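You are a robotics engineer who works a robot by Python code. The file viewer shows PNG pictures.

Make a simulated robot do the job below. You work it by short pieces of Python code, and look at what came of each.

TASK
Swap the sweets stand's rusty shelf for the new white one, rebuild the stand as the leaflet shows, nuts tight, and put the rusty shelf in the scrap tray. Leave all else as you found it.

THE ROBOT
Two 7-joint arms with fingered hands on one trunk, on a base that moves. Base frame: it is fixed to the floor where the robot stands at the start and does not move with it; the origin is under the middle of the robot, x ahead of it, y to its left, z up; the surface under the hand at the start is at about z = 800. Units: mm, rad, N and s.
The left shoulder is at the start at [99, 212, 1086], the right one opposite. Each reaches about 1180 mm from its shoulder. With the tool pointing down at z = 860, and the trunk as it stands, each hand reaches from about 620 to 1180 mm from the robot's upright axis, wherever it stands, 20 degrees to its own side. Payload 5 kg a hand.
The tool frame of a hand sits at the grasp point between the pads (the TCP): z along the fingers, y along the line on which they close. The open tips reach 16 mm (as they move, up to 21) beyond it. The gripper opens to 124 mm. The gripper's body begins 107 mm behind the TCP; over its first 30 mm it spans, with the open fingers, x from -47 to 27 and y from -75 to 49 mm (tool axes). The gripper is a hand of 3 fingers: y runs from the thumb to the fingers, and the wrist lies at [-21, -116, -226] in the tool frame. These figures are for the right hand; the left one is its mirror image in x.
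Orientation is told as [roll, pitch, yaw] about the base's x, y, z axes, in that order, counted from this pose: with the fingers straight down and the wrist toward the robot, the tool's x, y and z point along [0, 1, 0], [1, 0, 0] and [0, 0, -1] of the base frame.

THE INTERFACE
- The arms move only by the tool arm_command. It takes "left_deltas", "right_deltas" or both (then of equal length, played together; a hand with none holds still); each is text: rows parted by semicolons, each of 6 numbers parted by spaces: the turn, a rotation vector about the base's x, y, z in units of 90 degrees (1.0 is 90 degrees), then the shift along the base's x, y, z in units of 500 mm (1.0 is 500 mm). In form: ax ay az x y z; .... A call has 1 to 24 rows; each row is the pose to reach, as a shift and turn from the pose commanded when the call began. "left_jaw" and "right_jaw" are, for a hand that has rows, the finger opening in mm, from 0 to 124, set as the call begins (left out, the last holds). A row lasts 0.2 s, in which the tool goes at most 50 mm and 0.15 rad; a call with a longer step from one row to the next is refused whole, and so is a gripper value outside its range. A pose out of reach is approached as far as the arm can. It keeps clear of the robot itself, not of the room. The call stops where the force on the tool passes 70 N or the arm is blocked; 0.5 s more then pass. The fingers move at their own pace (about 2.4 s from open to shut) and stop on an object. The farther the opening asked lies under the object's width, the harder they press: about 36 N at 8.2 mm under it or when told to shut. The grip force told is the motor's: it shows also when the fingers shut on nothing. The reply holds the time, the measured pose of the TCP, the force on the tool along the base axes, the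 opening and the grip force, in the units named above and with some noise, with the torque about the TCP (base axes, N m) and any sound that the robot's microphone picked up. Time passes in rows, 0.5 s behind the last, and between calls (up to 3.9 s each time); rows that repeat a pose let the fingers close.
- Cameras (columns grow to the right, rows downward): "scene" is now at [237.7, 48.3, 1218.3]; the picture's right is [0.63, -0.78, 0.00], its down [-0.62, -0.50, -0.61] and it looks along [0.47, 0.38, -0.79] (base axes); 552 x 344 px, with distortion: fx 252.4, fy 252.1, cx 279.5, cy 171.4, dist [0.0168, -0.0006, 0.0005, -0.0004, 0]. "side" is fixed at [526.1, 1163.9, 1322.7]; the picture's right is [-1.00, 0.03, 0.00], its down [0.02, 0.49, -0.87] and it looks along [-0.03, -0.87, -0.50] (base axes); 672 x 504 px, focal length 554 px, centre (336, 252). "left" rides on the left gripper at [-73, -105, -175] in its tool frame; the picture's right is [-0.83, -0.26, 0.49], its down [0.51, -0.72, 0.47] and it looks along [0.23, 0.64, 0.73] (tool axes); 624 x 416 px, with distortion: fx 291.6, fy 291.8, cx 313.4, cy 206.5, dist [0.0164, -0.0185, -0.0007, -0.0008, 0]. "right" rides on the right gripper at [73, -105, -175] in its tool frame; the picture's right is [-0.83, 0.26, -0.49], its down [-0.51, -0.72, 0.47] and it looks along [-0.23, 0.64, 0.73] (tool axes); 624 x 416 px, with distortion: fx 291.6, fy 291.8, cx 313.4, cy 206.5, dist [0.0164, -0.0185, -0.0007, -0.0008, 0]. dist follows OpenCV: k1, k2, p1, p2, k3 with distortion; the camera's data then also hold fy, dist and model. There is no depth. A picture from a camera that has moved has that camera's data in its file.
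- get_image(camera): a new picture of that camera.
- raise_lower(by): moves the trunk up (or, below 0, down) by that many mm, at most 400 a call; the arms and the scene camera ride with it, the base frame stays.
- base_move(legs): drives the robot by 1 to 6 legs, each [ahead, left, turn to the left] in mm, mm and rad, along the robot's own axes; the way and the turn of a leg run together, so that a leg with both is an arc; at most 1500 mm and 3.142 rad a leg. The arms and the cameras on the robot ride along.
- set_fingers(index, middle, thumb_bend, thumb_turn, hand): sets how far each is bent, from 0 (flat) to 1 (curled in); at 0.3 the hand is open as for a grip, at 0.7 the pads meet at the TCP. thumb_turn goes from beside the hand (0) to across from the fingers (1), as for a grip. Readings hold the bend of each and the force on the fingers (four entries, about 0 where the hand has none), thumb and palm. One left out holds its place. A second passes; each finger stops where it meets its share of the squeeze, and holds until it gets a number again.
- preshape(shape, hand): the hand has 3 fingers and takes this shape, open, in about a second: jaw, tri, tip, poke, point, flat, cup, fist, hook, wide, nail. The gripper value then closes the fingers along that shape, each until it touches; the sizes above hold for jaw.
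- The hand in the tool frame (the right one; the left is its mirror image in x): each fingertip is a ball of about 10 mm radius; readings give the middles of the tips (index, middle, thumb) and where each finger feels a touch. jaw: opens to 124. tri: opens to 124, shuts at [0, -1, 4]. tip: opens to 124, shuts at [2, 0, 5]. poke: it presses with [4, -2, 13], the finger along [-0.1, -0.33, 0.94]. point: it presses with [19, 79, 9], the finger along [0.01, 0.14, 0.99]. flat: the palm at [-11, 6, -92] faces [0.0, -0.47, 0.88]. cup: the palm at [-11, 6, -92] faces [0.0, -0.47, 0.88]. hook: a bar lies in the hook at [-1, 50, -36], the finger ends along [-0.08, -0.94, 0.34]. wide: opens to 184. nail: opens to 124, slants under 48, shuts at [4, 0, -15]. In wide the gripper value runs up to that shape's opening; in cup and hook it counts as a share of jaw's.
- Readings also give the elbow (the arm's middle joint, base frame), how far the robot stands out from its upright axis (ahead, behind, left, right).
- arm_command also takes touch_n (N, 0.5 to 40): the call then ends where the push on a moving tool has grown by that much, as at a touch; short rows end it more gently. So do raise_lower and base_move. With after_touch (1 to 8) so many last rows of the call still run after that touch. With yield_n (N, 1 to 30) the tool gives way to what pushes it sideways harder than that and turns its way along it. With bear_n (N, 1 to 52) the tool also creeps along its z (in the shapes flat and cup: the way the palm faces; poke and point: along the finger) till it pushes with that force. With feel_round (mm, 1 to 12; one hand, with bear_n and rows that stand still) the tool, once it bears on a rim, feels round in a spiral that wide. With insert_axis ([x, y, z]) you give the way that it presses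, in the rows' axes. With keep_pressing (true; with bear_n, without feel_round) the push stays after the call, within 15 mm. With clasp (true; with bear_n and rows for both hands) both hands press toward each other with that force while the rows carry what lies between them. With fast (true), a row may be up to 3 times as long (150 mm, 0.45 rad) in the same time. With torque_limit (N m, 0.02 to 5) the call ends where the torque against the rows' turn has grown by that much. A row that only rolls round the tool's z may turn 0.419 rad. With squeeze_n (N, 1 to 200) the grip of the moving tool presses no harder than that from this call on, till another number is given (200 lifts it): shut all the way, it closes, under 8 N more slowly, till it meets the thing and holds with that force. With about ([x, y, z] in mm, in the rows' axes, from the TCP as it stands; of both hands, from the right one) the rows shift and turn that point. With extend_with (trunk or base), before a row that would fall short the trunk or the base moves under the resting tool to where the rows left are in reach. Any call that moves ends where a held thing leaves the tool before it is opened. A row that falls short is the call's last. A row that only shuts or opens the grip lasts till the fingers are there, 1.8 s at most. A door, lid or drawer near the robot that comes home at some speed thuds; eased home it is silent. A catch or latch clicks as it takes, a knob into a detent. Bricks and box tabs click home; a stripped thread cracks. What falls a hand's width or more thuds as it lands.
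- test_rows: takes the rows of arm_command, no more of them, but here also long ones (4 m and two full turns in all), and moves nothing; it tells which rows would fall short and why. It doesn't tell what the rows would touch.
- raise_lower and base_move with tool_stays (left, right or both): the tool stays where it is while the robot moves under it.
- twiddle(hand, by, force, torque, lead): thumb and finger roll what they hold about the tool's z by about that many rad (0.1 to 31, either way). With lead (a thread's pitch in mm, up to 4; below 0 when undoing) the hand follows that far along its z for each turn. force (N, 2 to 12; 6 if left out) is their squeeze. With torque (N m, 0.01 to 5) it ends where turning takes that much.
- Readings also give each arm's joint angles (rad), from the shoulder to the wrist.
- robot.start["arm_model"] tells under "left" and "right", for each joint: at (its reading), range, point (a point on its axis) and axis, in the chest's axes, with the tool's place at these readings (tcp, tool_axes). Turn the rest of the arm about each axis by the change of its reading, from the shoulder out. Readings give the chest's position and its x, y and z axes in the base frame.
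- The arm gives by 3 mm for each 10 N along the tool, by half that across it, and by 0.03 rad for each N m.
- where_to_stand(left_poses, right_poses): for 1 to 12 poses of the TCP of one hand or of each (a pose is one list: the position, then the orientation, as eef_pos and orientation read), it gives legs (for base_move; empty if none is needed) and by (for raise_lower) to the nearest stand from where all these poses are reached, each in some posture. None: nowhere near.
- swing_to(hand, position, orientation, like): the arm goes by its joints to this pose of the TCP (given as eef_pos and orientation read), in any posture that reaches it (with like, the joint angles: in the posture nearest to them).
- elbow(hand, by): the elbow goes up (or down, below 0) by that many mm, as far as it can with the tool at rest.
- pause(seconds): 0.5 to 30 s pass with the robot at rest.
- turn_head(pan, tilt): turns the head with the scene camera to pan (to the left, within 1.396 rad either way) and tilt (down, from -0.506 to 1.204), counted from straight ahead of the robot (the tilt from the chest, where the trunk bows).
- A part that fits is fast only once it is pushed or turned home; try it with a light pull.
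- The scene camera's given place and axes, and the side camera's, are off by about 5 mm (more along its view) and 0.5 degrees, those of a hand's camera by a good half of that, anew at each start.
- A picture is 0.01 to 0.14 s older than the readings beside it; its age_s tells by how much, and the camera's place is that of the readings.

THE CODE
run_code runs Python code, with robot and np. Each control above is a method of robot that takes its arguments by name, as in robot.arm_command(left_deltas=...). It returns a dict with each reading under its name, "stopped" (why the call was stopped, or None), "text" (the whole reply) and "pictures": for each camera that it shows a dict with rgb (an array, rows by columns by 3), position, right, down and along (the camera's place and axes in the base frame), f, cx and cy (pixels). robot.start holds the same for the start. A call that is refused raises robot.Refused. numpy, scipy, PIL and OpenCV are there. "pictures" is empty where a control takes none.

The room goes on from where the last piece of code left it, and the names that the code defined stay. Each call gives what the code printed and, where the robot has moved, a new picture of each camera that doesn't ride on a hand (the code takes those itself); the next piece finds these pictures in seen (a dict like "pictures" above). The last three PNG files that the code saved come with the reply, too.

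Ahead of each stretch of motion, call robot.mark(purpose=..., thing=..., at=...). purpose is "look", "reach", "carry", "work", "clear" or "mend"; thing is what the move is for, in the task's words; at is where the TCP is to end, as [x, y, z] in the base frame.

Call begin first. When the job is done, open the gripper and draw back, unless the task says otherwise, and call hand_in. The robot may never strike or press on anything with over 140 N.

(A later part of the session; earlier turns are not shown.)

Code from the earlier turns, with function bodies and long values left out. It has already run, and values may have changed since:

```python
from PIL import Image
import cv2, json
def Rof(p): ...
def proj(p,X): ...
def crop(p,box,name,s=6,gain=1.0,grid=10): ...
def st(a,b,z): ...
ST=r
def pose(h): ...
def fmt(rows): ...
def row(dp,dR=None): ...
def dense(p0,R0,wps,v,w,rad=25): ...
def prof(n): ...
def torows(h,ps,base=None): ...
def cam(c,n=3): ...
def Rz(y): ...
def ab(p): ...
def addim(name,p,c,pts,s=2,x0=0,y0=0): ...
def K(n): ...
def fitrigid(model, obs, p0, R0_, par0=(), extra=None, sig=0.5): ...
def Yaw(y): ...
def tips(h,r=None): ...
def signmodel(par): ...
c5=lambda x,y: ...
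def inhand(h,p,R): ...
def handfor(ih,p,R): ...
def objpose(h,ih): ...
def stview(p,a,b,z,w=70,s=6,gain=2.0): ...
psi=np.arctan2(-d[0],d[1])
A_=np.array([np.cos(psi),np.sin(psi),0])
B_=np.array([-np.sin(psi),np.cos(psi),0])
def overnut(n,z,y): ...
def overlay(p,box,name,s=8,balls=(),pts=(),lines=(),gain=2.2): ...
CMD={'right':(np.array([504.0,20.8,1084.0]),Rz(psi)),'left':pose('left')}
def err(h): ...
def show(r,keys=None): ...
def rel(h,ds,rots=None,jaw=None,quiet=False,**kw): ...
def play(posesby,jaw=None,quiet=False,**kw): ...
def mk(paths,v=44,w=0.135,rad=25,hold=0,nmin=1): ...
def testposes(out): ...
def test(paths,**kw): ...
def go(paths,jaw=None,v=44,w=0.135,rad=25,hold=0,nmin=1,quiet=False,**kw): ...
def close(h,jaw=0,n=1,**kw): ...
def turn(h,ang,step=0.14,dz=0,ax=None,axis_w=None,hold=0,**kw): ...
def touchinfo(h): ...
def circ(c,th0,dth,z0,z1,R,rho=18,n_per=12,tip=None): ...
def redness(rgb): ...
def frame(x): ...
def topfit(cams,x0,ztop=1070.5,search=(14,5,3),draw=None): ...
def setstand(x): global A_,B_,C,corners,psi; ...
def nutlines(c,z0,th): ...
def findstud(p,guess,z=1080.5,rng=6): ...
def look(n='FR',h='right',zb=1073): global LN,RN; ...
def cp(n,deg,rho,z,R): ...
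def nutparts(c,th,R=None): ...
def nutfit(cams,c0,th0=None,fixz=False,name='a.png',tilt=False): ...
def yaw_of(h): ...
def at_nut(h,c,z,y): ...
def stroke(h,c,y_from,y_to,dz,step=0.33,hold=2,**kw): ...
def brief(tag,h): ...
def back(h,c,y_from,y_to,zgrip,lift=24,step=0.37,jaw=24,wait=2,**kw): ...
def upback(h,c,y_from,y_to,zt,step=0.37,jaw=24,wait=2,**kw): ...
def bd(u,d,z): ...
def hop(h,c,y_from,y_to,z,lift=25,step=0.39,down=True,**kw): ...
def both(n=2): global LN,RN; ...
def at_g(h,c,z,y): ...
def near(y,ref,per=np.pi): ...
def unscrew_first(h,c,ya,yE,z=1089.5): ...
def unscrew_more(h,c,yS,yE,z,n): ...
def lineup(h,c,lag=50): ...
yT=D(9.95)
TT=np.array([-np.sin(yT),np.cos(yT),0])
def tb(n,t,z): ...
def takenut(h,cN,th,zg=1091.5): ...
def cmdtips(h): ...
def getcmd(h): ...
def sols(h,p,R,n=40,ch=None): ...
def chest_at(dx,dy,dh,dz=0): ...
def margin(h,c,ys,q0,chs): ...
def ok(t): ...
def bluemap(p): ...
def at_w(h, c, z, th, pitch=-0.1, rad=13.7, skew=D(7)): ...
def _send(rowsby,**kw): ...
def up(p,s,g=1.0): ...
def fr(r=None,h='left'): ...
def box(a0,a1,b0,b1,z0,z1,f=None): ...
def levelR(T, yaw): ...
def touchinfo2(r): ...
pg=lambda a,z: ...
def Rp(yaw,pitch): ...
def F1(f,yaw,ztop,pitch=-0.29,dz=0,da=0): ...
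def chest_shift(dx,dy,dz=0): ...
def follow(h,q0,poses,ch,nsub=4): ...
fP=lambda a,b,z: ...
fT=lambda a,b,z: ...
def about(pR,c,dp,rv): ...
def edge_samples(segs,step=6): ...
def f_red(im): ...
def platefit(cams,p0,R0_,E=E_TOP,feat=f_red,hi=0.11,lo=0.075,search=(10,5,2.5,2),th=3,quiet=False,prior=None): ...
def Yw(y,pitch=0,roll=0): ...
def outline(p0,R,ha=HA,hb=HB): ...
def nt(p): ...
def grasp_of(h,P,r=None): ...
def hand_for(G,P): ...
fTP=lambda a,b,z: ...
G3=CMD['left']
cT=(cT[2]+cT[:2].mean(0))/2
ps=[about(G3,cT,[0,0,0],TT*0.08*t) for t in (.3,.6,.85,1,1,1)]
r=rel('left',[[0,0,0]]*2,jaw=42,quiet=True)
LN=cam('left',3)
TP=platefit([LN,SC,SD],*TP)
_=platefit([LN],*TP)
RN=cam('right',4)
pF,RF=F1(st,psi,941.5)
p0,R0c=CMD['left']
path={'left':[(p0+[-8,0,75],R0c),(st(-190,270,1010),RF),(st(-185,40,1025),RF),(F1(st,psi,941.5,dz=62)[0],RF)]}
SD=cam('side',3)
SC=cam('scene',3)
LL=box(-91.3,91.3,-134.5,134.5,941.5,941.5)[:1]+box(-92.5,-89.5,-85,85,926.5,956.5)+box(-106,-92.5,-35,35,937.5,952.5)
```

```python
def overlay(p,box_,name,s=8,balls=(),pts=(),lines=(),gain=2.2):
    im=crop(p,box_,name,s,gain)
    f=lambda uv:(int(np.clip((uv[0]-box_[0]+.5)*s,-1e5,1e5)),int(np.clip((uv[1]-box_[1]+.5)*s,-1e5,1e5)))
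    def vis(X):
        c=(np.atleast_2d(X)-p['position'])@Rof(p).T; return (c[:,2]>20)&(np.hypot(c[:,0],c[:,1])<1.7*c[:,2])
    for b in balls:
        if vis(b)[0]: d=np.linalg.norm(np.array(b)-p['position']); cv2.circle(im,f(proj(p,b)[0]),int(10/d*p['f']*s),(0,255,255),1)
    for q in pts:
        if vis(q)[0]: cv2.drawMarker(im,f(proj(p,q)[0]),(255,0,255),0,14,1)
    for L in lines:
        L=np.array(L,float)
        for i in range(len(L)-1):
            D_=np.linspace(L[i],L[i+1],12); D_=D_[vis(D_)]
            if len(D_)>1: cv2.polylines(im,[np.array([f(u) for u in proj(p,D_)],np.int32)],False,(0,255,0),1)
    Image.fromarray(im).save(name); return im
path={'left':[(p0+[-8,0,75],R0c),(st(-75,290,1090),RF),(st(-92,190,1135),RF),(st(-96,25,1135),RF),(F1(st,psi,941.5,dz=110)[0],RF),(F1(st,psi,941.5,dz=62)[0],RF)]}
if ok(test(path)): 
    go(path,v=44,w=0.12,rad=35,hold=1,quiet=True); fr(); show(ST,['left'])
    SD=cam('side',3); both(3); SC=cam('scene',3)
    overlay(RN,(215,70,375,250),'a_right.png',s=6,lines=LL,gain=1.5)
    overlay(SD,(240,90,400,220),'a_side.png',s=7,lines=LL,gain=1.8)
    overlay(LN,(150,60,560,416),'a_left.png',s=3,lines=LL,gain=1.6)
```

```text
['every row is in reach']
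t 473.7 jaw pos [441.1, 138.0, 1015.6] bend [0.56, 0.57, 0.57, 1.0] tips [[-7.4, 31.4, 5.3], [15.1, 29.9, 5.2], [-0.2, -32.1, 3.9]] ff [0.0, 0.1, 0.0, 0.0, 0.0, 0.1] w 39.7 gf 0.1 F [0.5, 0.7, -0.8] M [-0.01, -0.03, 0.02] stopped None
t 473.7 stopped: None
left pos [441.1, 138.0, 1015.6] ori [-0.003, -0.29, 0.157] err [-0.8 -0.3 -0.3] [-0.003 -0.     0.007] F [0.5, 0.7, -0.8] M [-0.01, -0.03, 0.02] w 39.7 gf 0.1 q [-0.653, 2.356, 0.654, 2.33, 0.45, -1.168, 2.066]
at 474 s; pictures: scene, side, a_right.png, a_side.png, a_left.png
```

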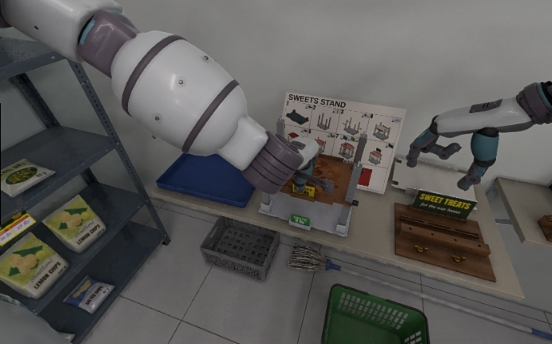

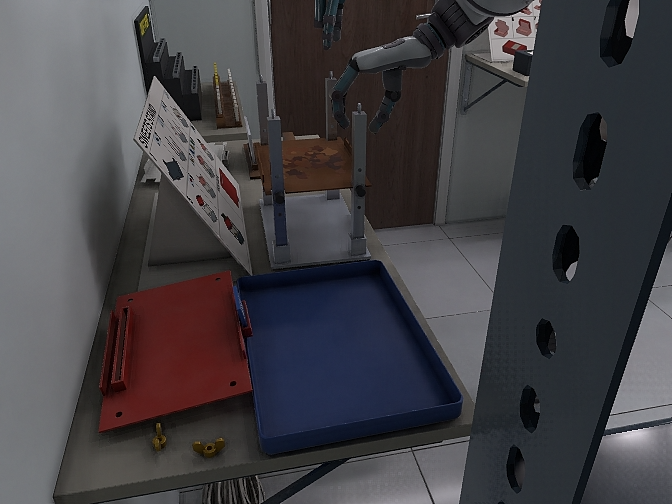

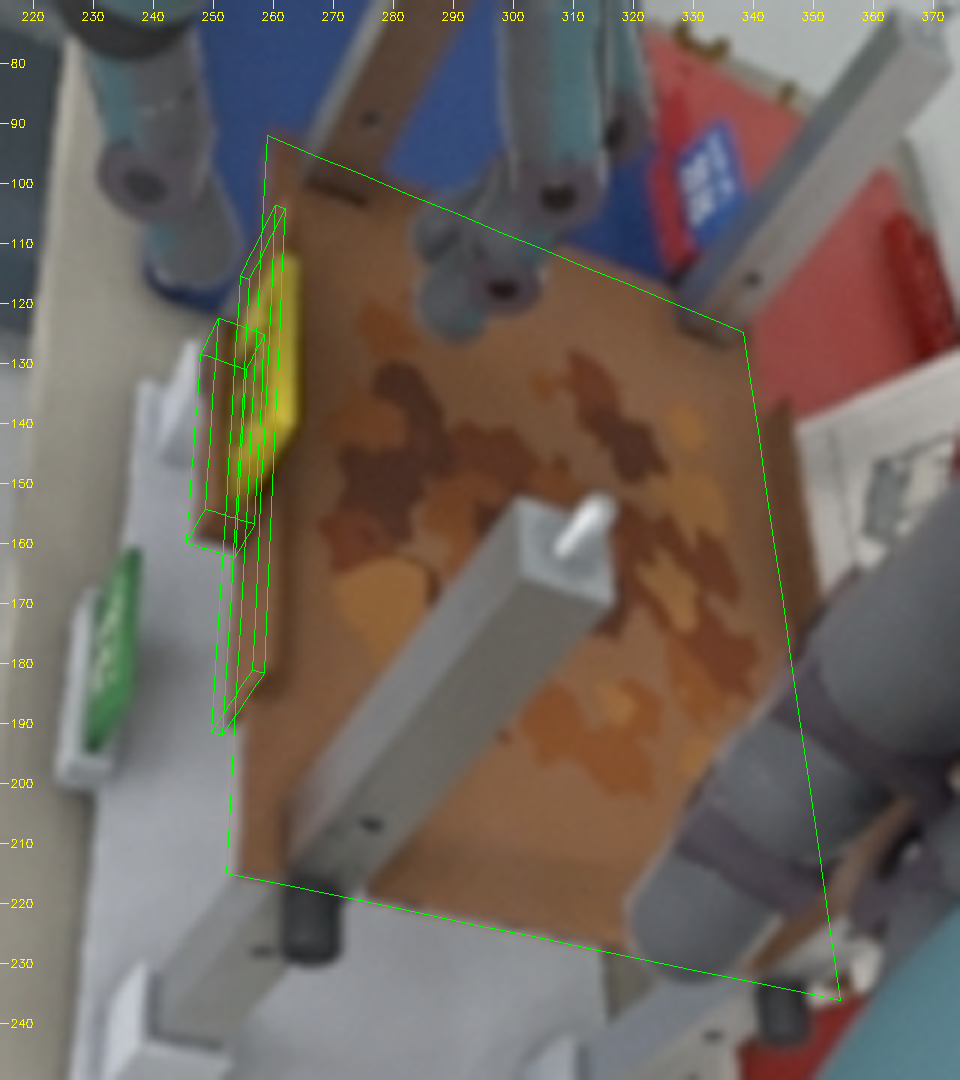

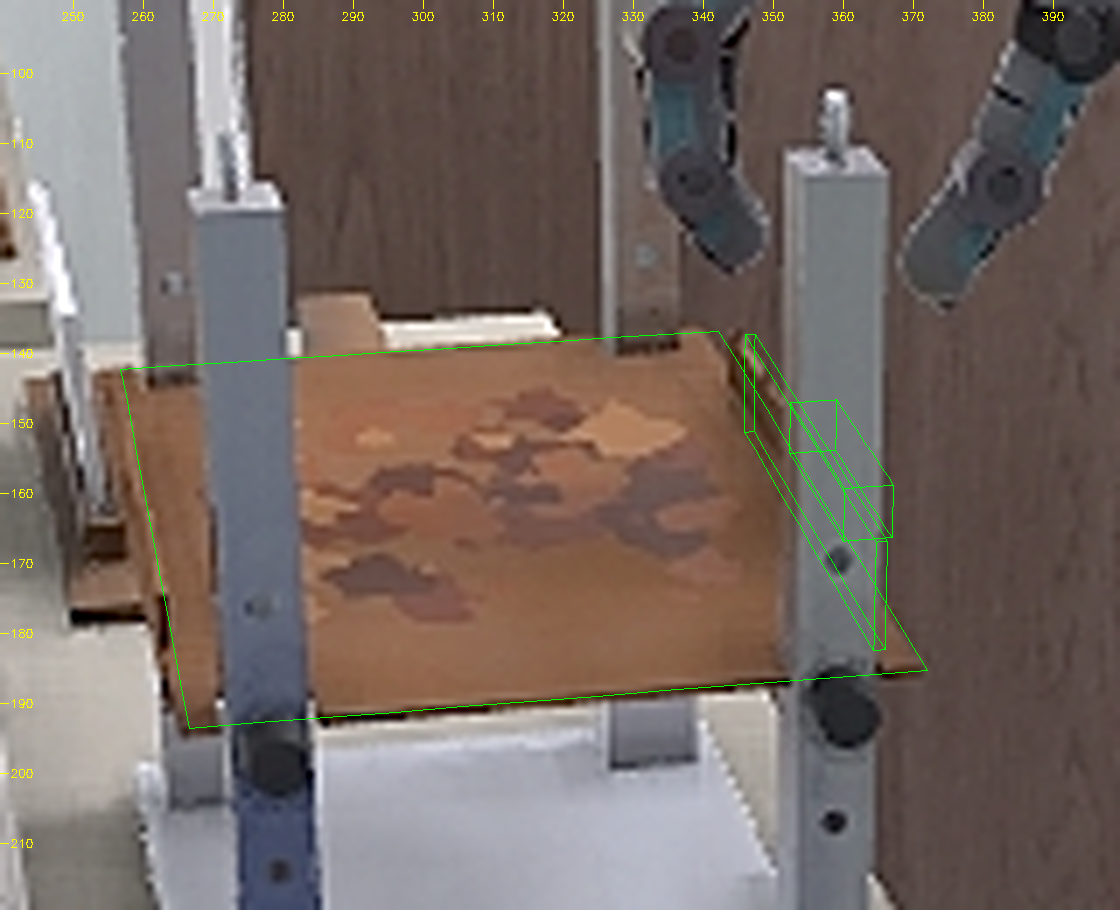

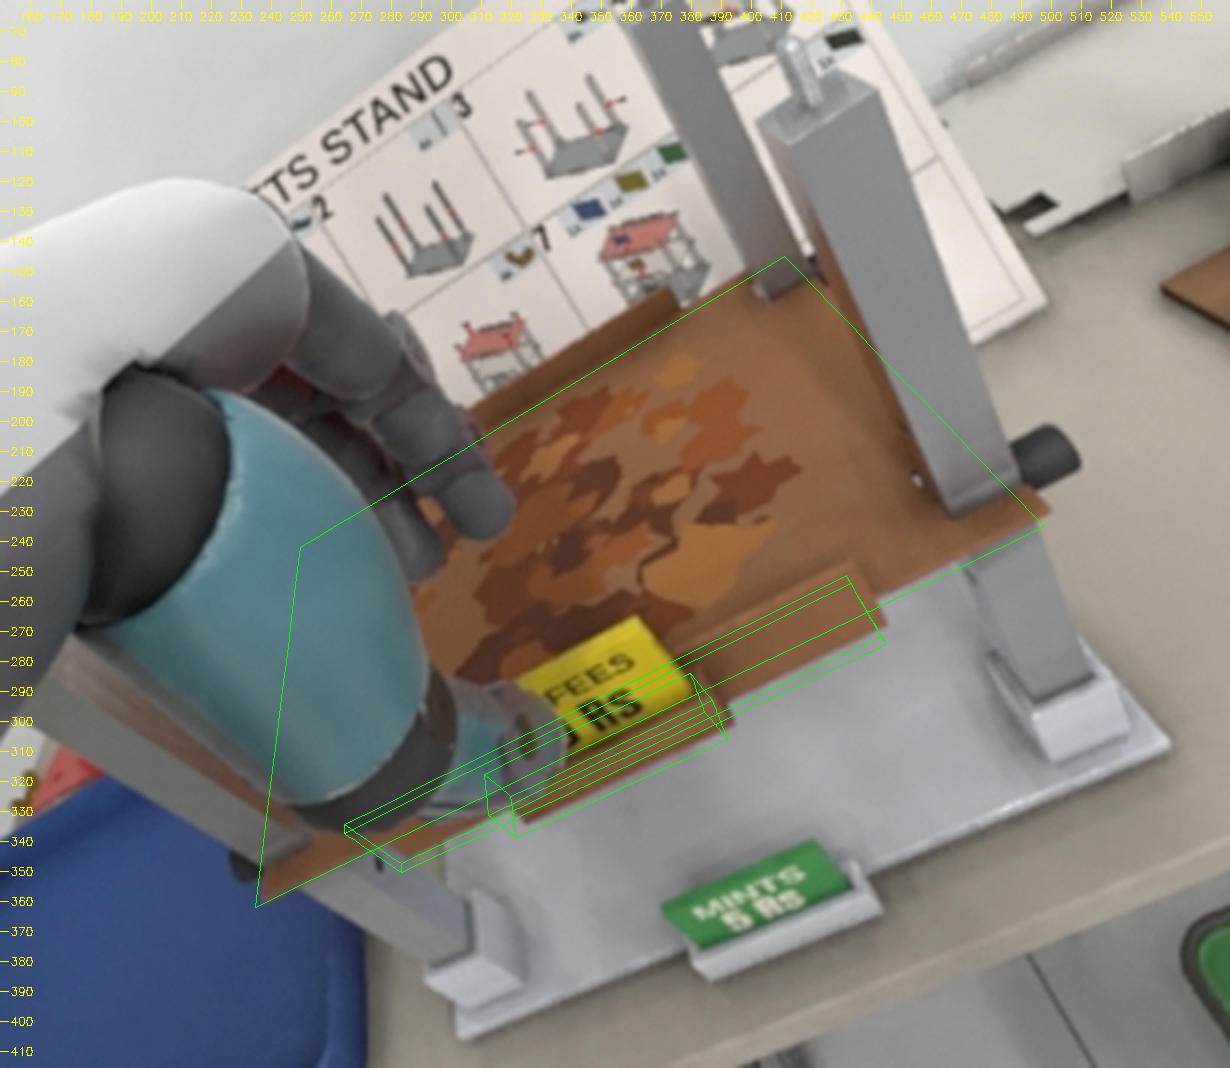

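```python
def f_brown(im):
    im=im.astype(np.float32)+8; return (im[...,0]-im[...,2])/im.sum(-1)
SA,SB=91.3,134.5
def E_shelf(SA,SB): return edge_samples([(-SA,-131,-SA,-92,(-1,0)),(-SA,92,-SA,131,(-1,0)),(SA,-131,SA,-92,(1,0)),(SA,92,SA,131,(1,0)),(-52,SB,52,SB,(0,1)),(-52,-SB,52,-SB,(0,-1))],step=4)
E_SH=E_shelf(SA,SB)
RN=cam('right',6); LN=cam('left',6)
RS=platefit([RN,LN,SC,SD],st(0,0,941.5),Yw(psi),E_SH,f_brown,hi=0.13,lo=0.09,search=(6,4,2.5,2))
lev=lambda p,R: np.array([R[2,0],R[2,1]])*300
RS=platefit([RN,LN,SC,SD],*RS,E_SH,f_brown,hi=0.13,lo=0.09,search=(3,2),prior=lev); print(ab(RS[0]))
for c in ([RN,SD],[LN,SC],[RN,LN]): _=platefit(c,*RS,E_SH,f_brown,hi=0.13,lo=0.09,search=(4,3,2),prior=lev)
fR=lambda a,b,z: RS[0]+RS[1]@np.array([a,b,z])
LL=box(-91.3,91.3,-134.5,134.5,0,0,f=fR)[:1]+box(-92.5,-89.5,-85,85,-15,15,f=fR)+box(-106,-92.5,-35,35,-4,11,f=fR)
overlay(LN,(300,130,530,340),'a_left.png',s=5,lines=LL,gain=1.6)
overlay(RN,(235,80,365,240),'a_right.png',s=7,lines=LL,gain=1.5)
```

```text
plate [540.8 158.  943.3] rpy [ 0.09 -0.04  9.26] n [51, 32, 15, 61] res 0.35 sd [0.23 0.25 0.18 0.09 0.15 0.1 ]
plate [540.8 158.  943.3] rpy [ 0.07 -0.02  9.24] n [51, 32, 15, 60] res 0.34 sd [0.22 0.25 0.18 0.08 0.12 0.1 ]
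[  2.3   2.7 943.3]
plate [540.8 158.  943.3] rpy [ 0.08 -0.17  9.21] n [51, 60] res 0.31 sd [0.31 0.27 0.21 0.1  0.33 0.15]
plate [539.6 174.  941.4] rpy [-0.94  0.05  8.54] n [18, 44] res 0.33 sd [0.79 0.45 0.77 0.44 0.17 0.36]
plate [540.2 157.5 944. ] rpy [0.14 0.08 9.33] n [50, 32] res 0.24 sd [0.34 0.44 0.45 0.13 0.15 0.11]
at 474 s; pictures: a_left.png, a_right.png
```

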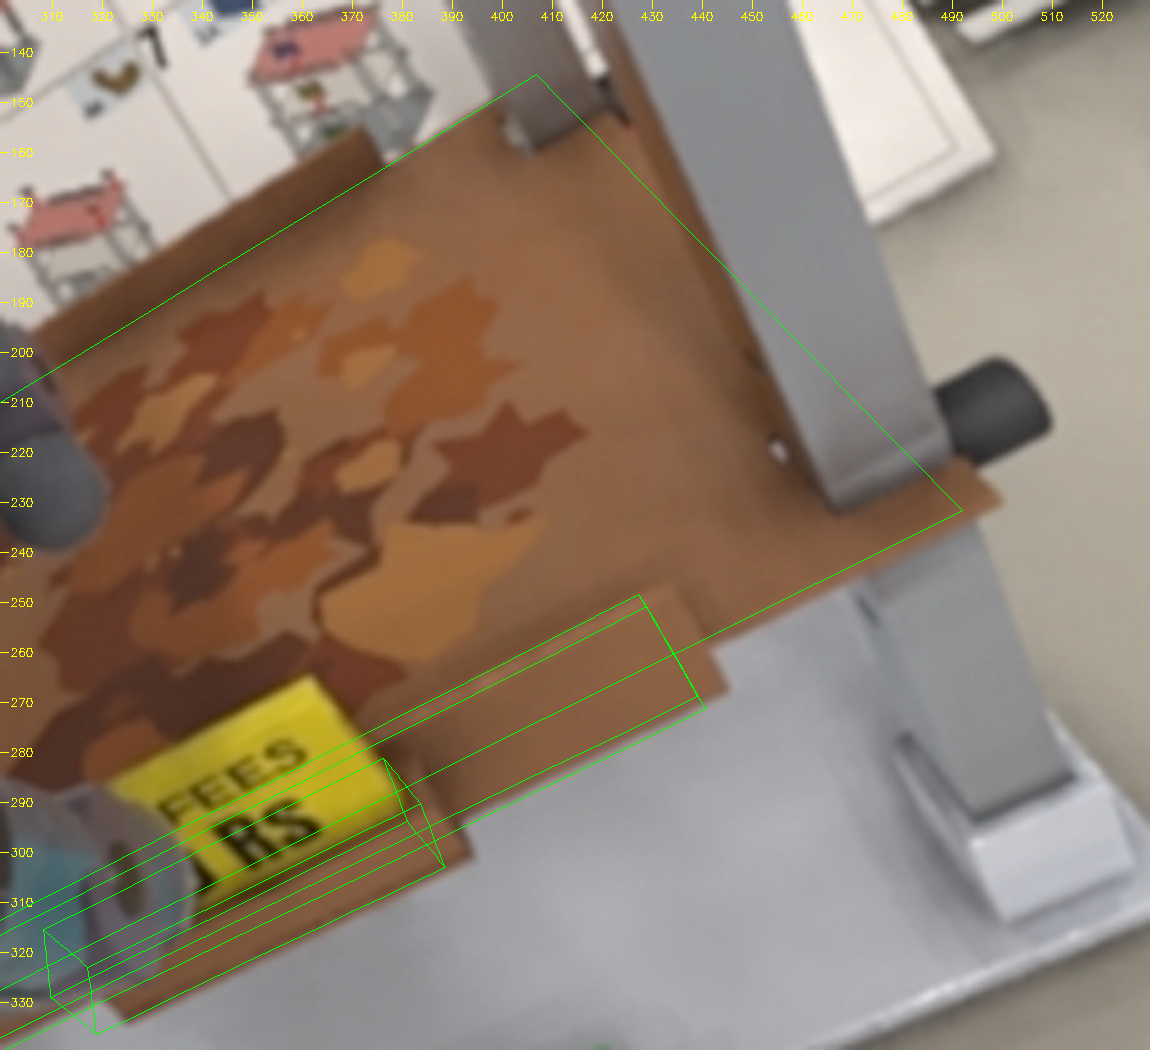

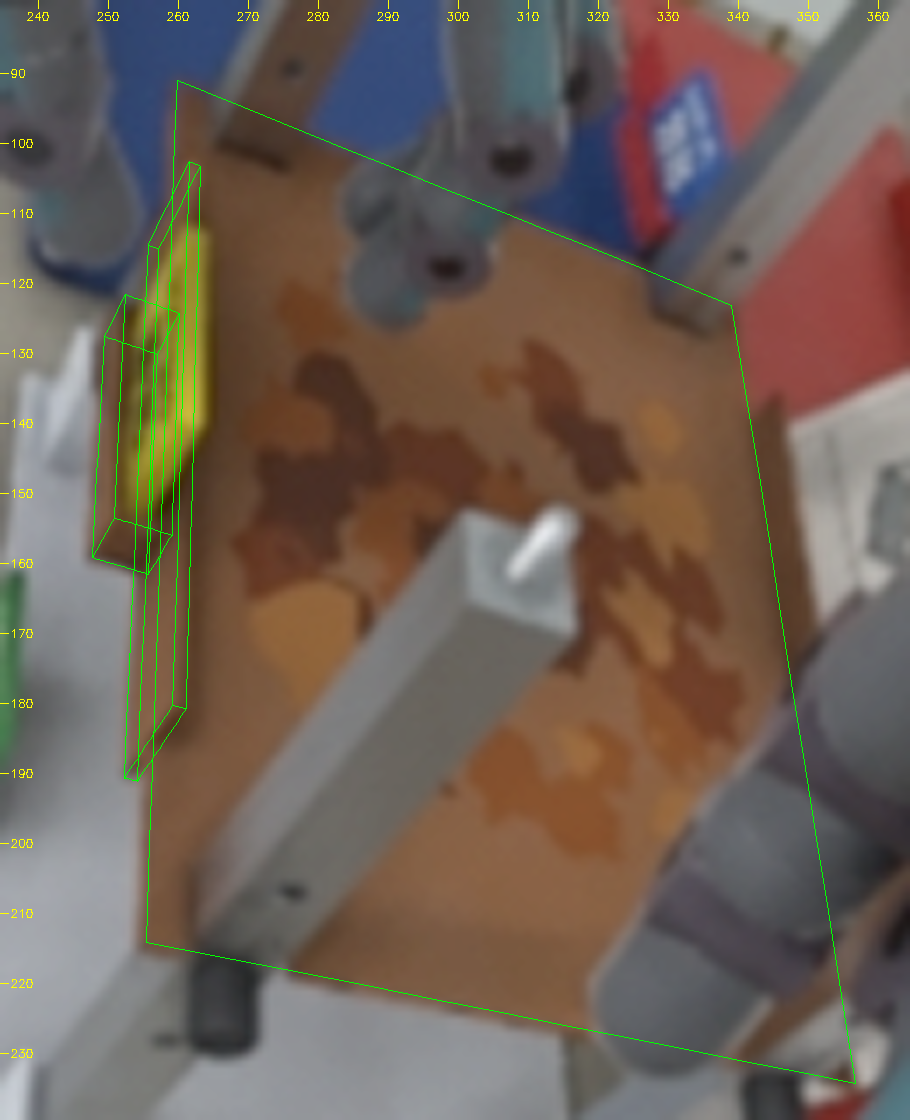

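```python
fS=lambda a,b,z: st(1.6,0.3,0)+Yw(np.radians(8.9))@np.array([a,b,z])
yS=np.radians(8.9)
pF,RF=F1(fS,yS,943,da=-0.3,dz=0.3)
go({'left':[(F1(fS,yS,943,dz=12)[0],RF)]},v=25,quiet=True); fr()
d=pF-CMD['left'][0]
r=rel('left',[d*t for t in (.3,.6,.8,.92,1)],jaw=28,touch_n=2,quiet=True); fr(); print([ab(t) for t in tips('left')])
SD=cam('side',3); both(3); T=tips('left')
overlay(RN,(235,100,315,190),'a_right.png',s=10,balls=T,gain=1.6)
overlay(SD,(320,120,400,200),'a_side.png',s=10,balls=T,gain=1.8)
overlay(LN,(240,170,440,340),'a_left.png',s=5,balls=T,gain=1.6)
```

```text
t 475.2 jaw pos [446.0, 136.6, 966.8] bend [0.56, 0.57, 0.57, 1.0] tips [[-7.4, 31.4, 5.3], [15.1, 29.9, 5.2], [-0.2, -32.1, 3.9]] ff [0.0, 0.0, 0.0, 0.0, 0.0, 0.1] w 39.7 gf 0.1 F [0.1, 0.1, 0.3] M [0.02, -0.01, -0.03] stopped None
t 476.9 jaw pos [444.7, 138.2, 955.5] bend [0.61, 0.61, 0.61, 1.0] tips [[-8.4, 22.5, 5.3], [14.3, 23.7, 4.8], [0.0, -25.1, 3.5]] ff [0.0, 0.0, 0.0, 0.1, 0.0, 0.0] w 28.0 gf 0.0 F [-0.1, 0.0, 0.2] M [-0.04, -0.01, 0.0] stopped None
[array([-72.4, -10.5, 956.8]), array([-71.8,  12.2, 957.6]), array([-118.7,   -2.9,  945. ])]
at 477 s; pictures: scene, side, a_right.png, a_side.png, a_left.png
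```

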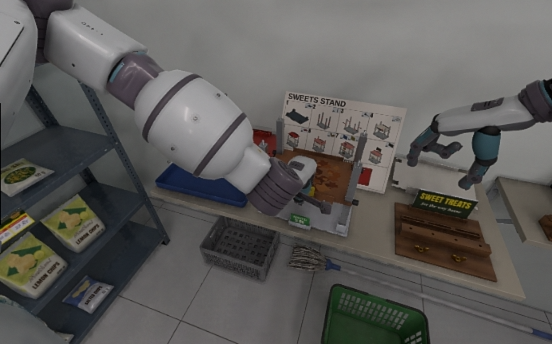

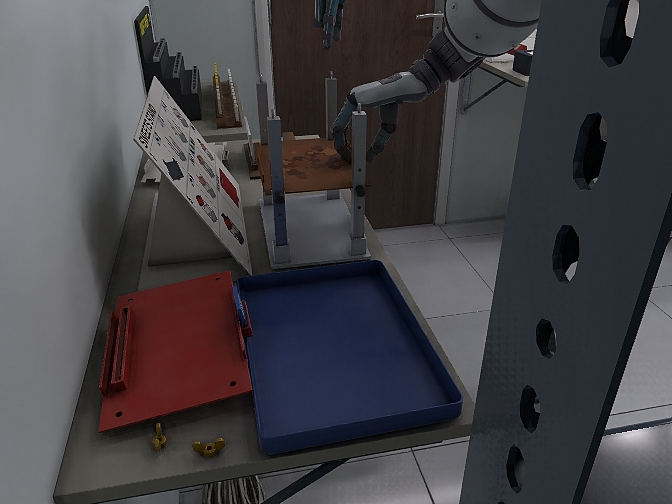

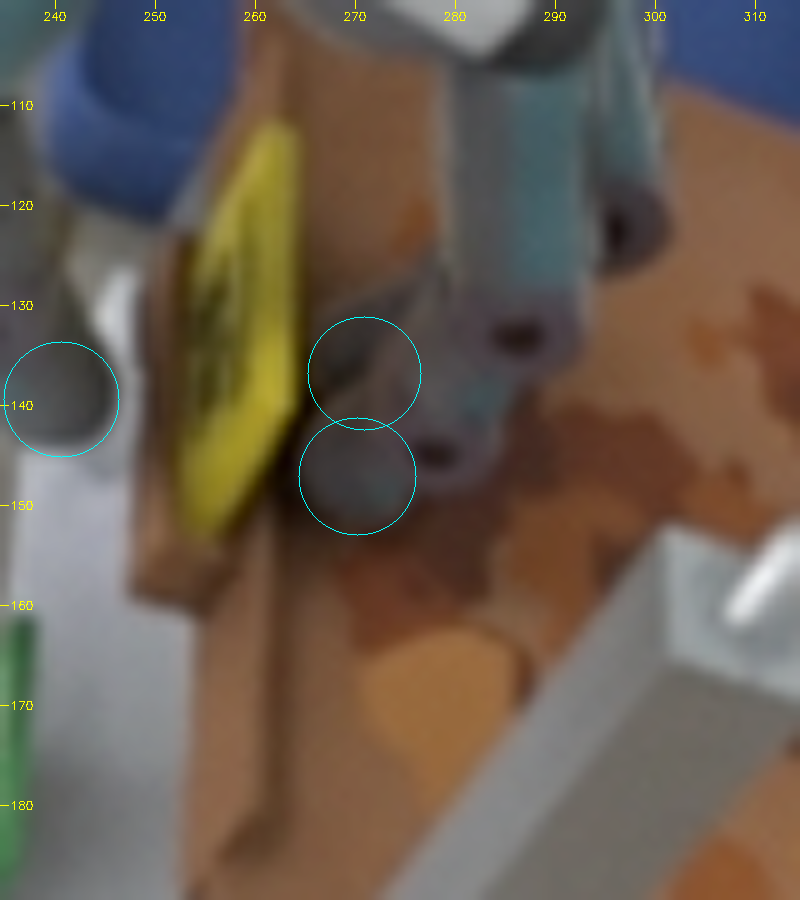

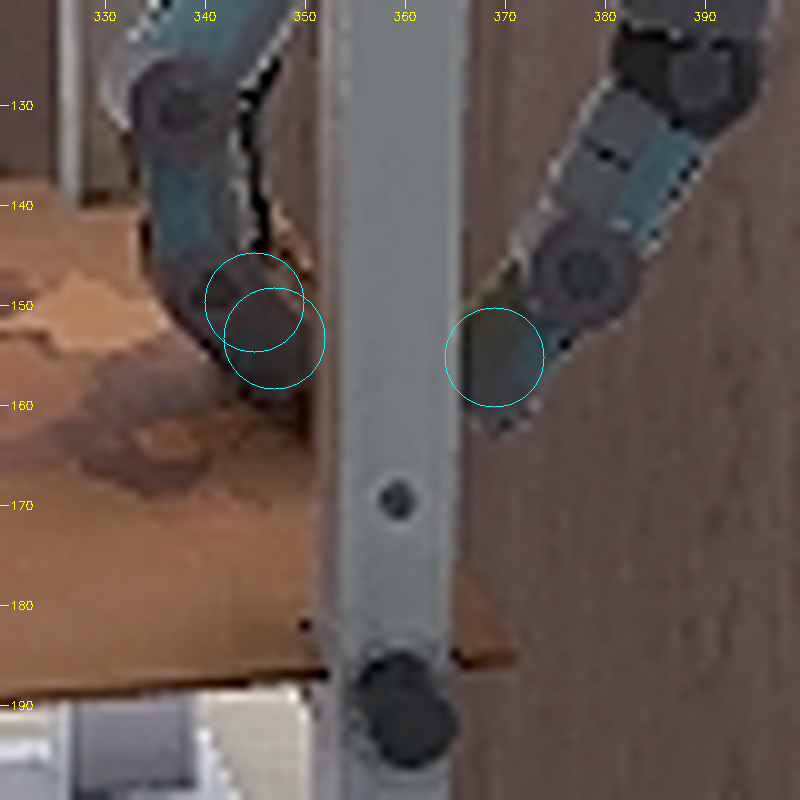

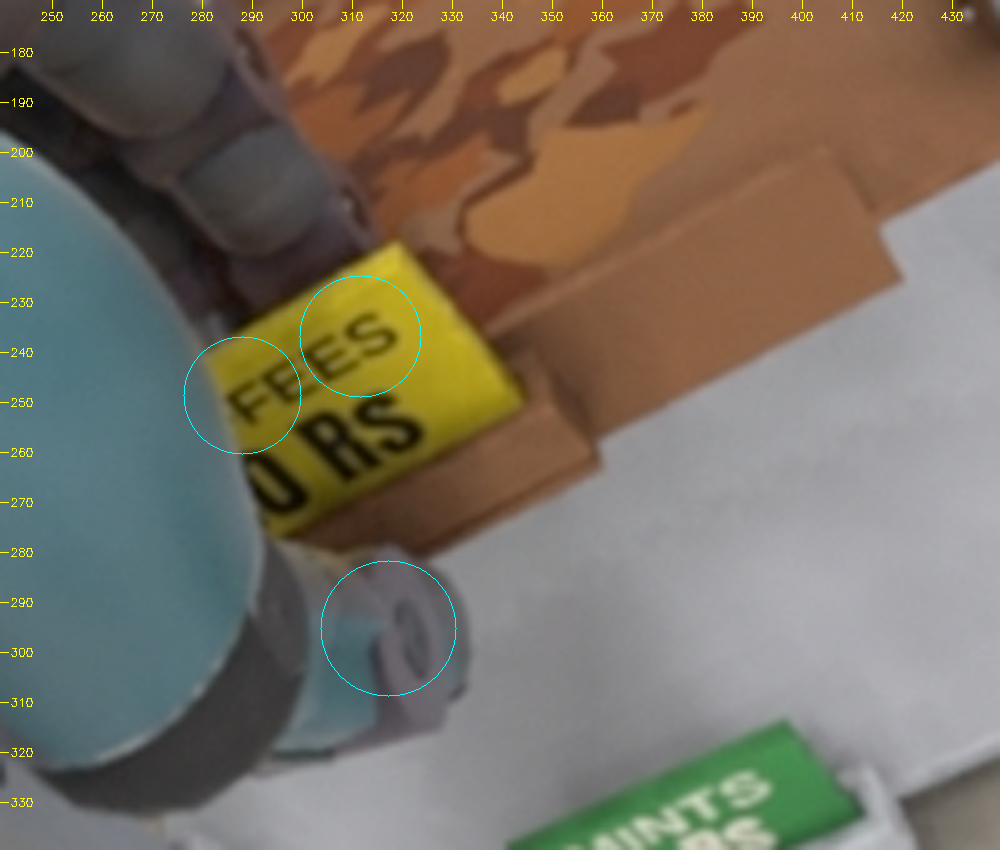

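```python
r=rel('left',[A_*1.2]*3,jaw=0,quiet=True); fr()
robot.mark(purpose='carry',thing='rusty shelf',at=[round(float(v),1) for v in F1(fT,yT,820)[0]])
cF=tips('left'); cF=(cF[2]+cF[:2].mean(0))/2; G0=CMD['left']
ps=[about(G0,cF,[0,0,7*t],-B_*0.07*t) for t in (.25,.5,.75,1,1,1)]
play({'left':ps},quiet=True); fr()
SD=cam('side',3); both(4); SC=cam('scene',2)
RS=platefit([RN,LN,SD],RS[0]+[0,0,7],RS[1],E_SH,f_brown,hi=0.13,lo=0.09,search=(6,4,2.5,2)); print(ab(RS[0]))
overlay(RN,(215,20,385,260),'a_right.png',s=4,lines=outline(*RS,SA,SB),gain=1.5)
overlay(SD,(240,90,400,220),'a_side.png',s=7,lines=outline(*RS,SA,SB),gain=1.8)
overlay(LN,(150,40,560,380),'a_left.png',s=3,lines=outline(*RS,SA,SB),gain=1.6)
```

```text
t 478.0 jaw pos [444.7, 138.3, 955.4] bend [0.67, 0.66, 0.65, 1.0] tips [[-7.8, 16.0, 4.7], [14.4, 16.0, 4.2], [0.1, -18.0, 3.0]] ff [9.7, 4.2, 0.0, 0.0, 11.6, 0.0] w 14.3 gf 35.8 F [0.29, 0.03, 0.65] M [-0.02, 0.0, 0.03] stopped None
left_touch [[-9.3, 8.7, 5.3], [14.7, 9.6, 3.4], [-0.4, -11.0, 6.0]]
t 479.7 jaw pos [444.2, 139.1, 963.6] bend [0.67, 0.66, 0.65, 1.0] tips [[-14.5, 13.9, 4.7], [16.0, 14.5, 5.6], [0.2, -16.9, 3.7]] ff [24.0, 12.6, 0.0, 0.0, 37.1, 0.1] w 10.9 gf 35.2 F [0.14, -0.61, -3.08] M [-0.03, 0.23, 0.16] stopped None
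left_touch [[-13.1, 7.6, 2.9], [15.9, 9.0, 2.4], [-1.1, -10.3, 4.9]]
plate [541.4 159.4 953.6] rpy [ 1.89 -0.46  8.73] n [43, 32, 44] res 1.25 sd [0.43 0.46 0.28 0.15 0.15 0.19]
[  3.1   4.  953.6]
at 481 s; pictures: scene, side, a_right.png, a_side.png, a_left.png
```

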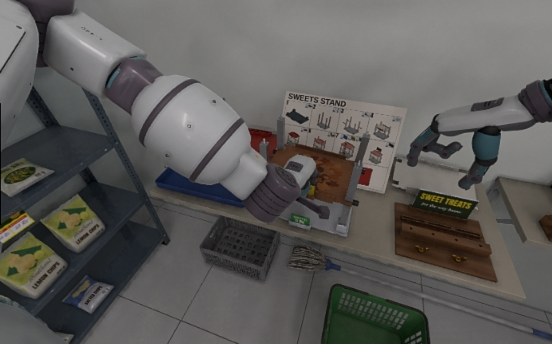

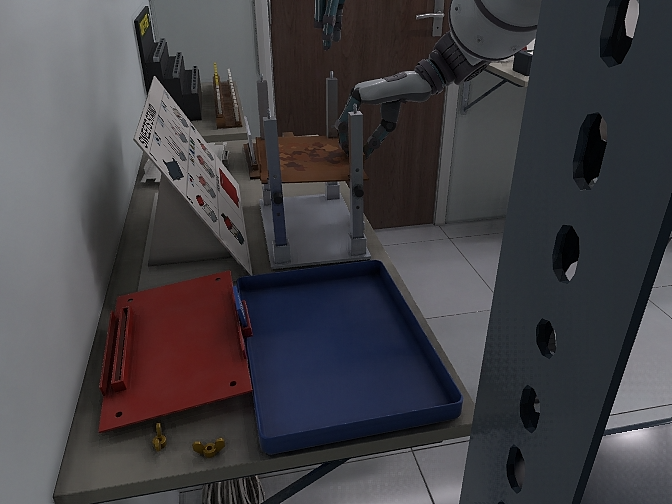

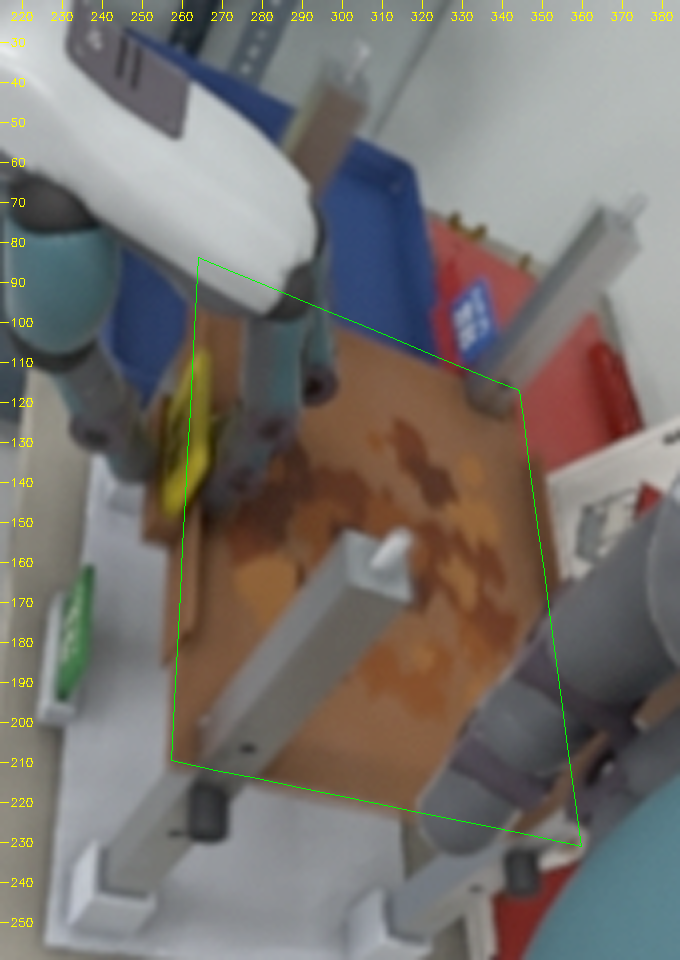

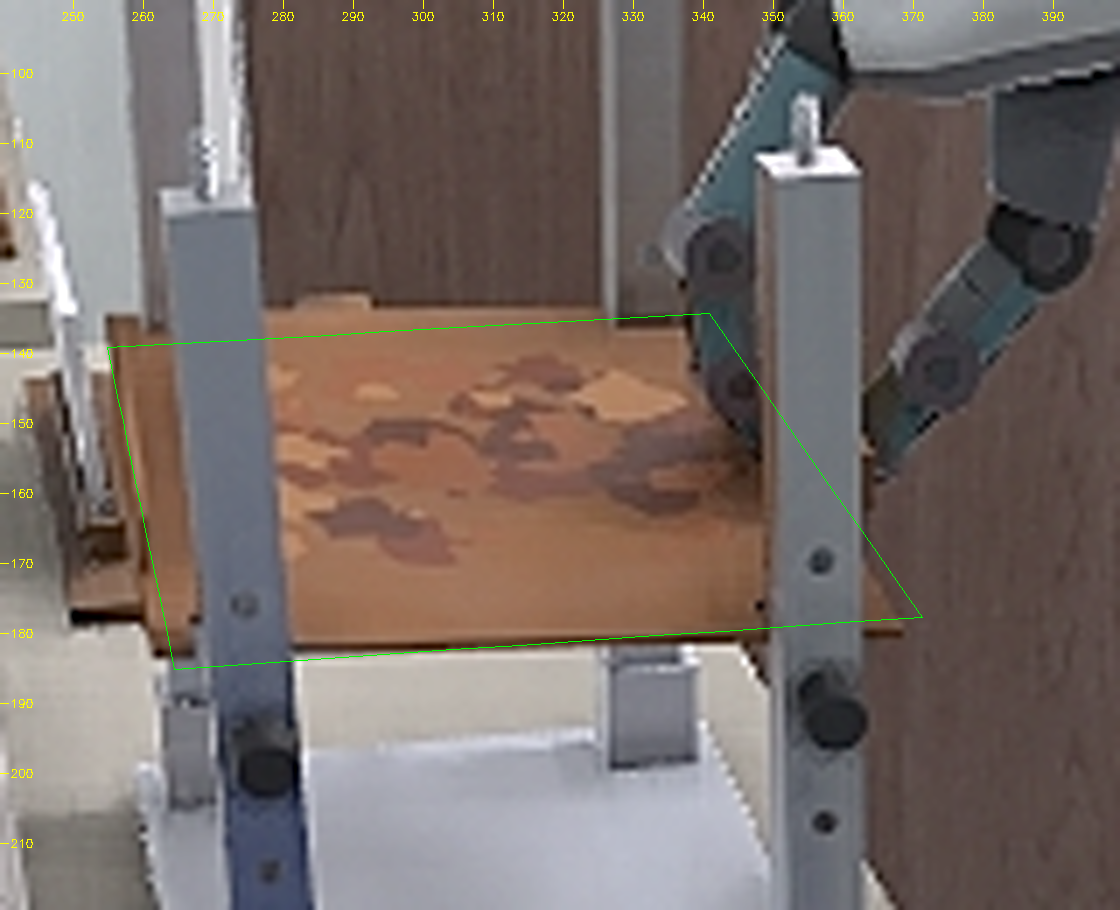

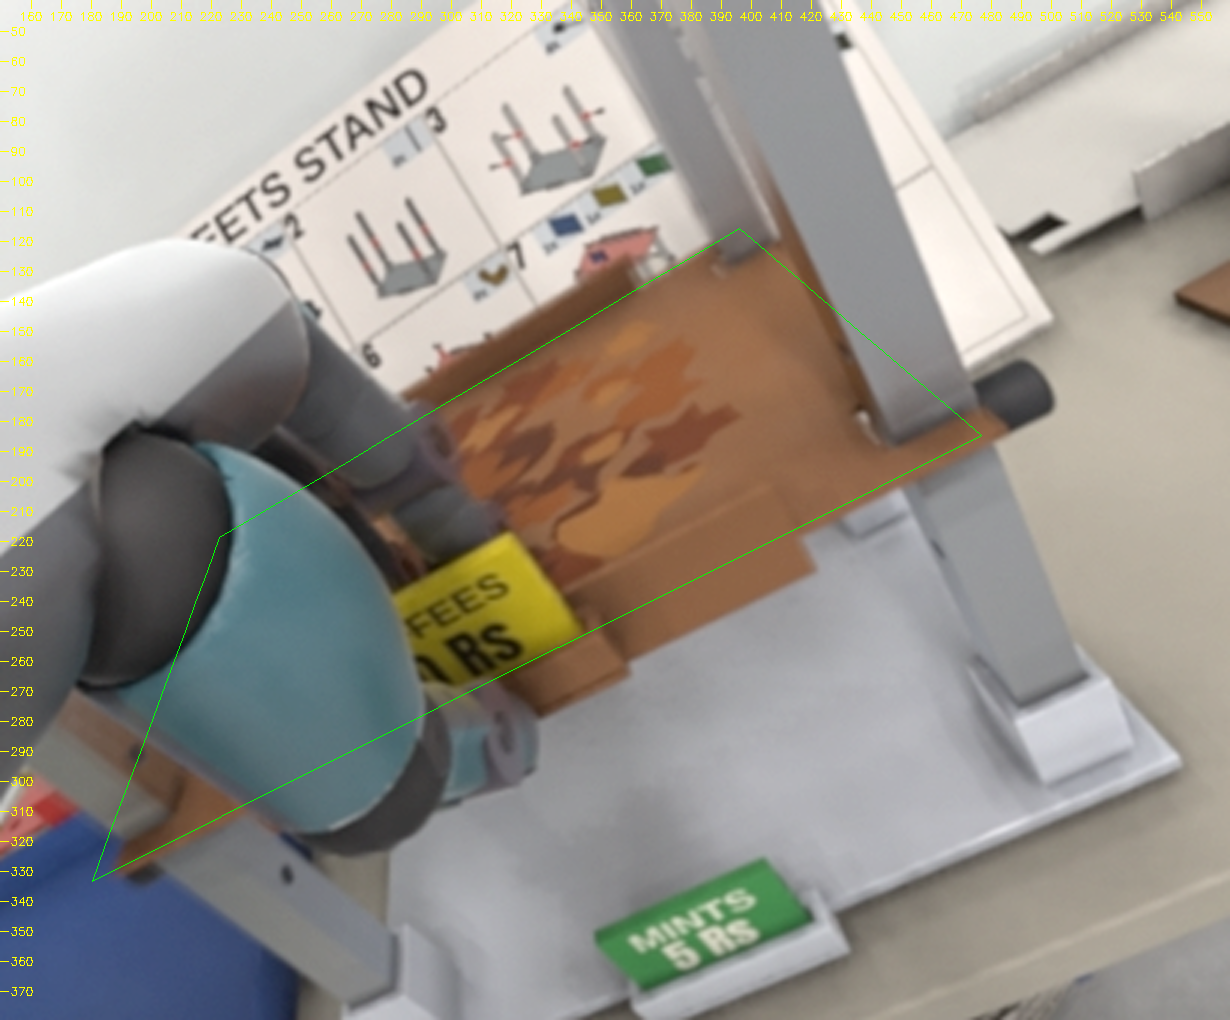

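```python
Msh=lambda par:{'FL':(-SA,SB,0),'FR':(-SA,-SB,0),'BL':(SA,SB,0),'BR':(SA,-SB,0)}
obs=[(LN,'FR',484,183),(LN,'FL',189,329.5),(SD,'BL',261.3,182.6),(SD,'FL',368.5,179.6),(SD,'BR',255,135),(RN,'FR',257,210.3)]
p_,R_,_=fitrigid(Msh,obs,RS[0],RS[1]); print(ab(p_))
RS=platefit([RN,LN,SD],p_,R_,E_SH,f_brown,hi=0.13,lo=0.09,search=(2.5,2,2)); print(ab(RS[0]))
overlay(RN,(215,20,385,260),'a_right.png',s=4,lines=outline(*RS,SA,SB),gain=1.5)
overlay(SD,(240,90,400,220),'a_side.png',s=7,lines=outline(*RS,SA,SB),gain=1.8)
overlay(LN,(150,40,560,380),'a_left.png',s=3,lines=outline(*RS,SA,SB),gain=1.6)
```

```text
p [543.5 153.7 954.5] rpy deg [ 0.81 -2.35  7.3 ] par [] sd [0.31 0.29 0.38 0.27 0.44 0.26] res [-1.1 -0.6 -0.4  0.3  0.1  0.2 -0.9  0.   0.9 -0.3 -1.9  2.4]
[  4.4  -1.8 954.5]
plate [543.7 157.1 956.3] rpy [ 0.93 -3.41  7.62] n [46, 29, 43] res 0.47 sd [0.29 0.32 0.26 0.1  0.25 0.12]
[  5.1   1.5 956.3]
at 481 s; pictures: a_right.png, a_side.png, a_left.png
```

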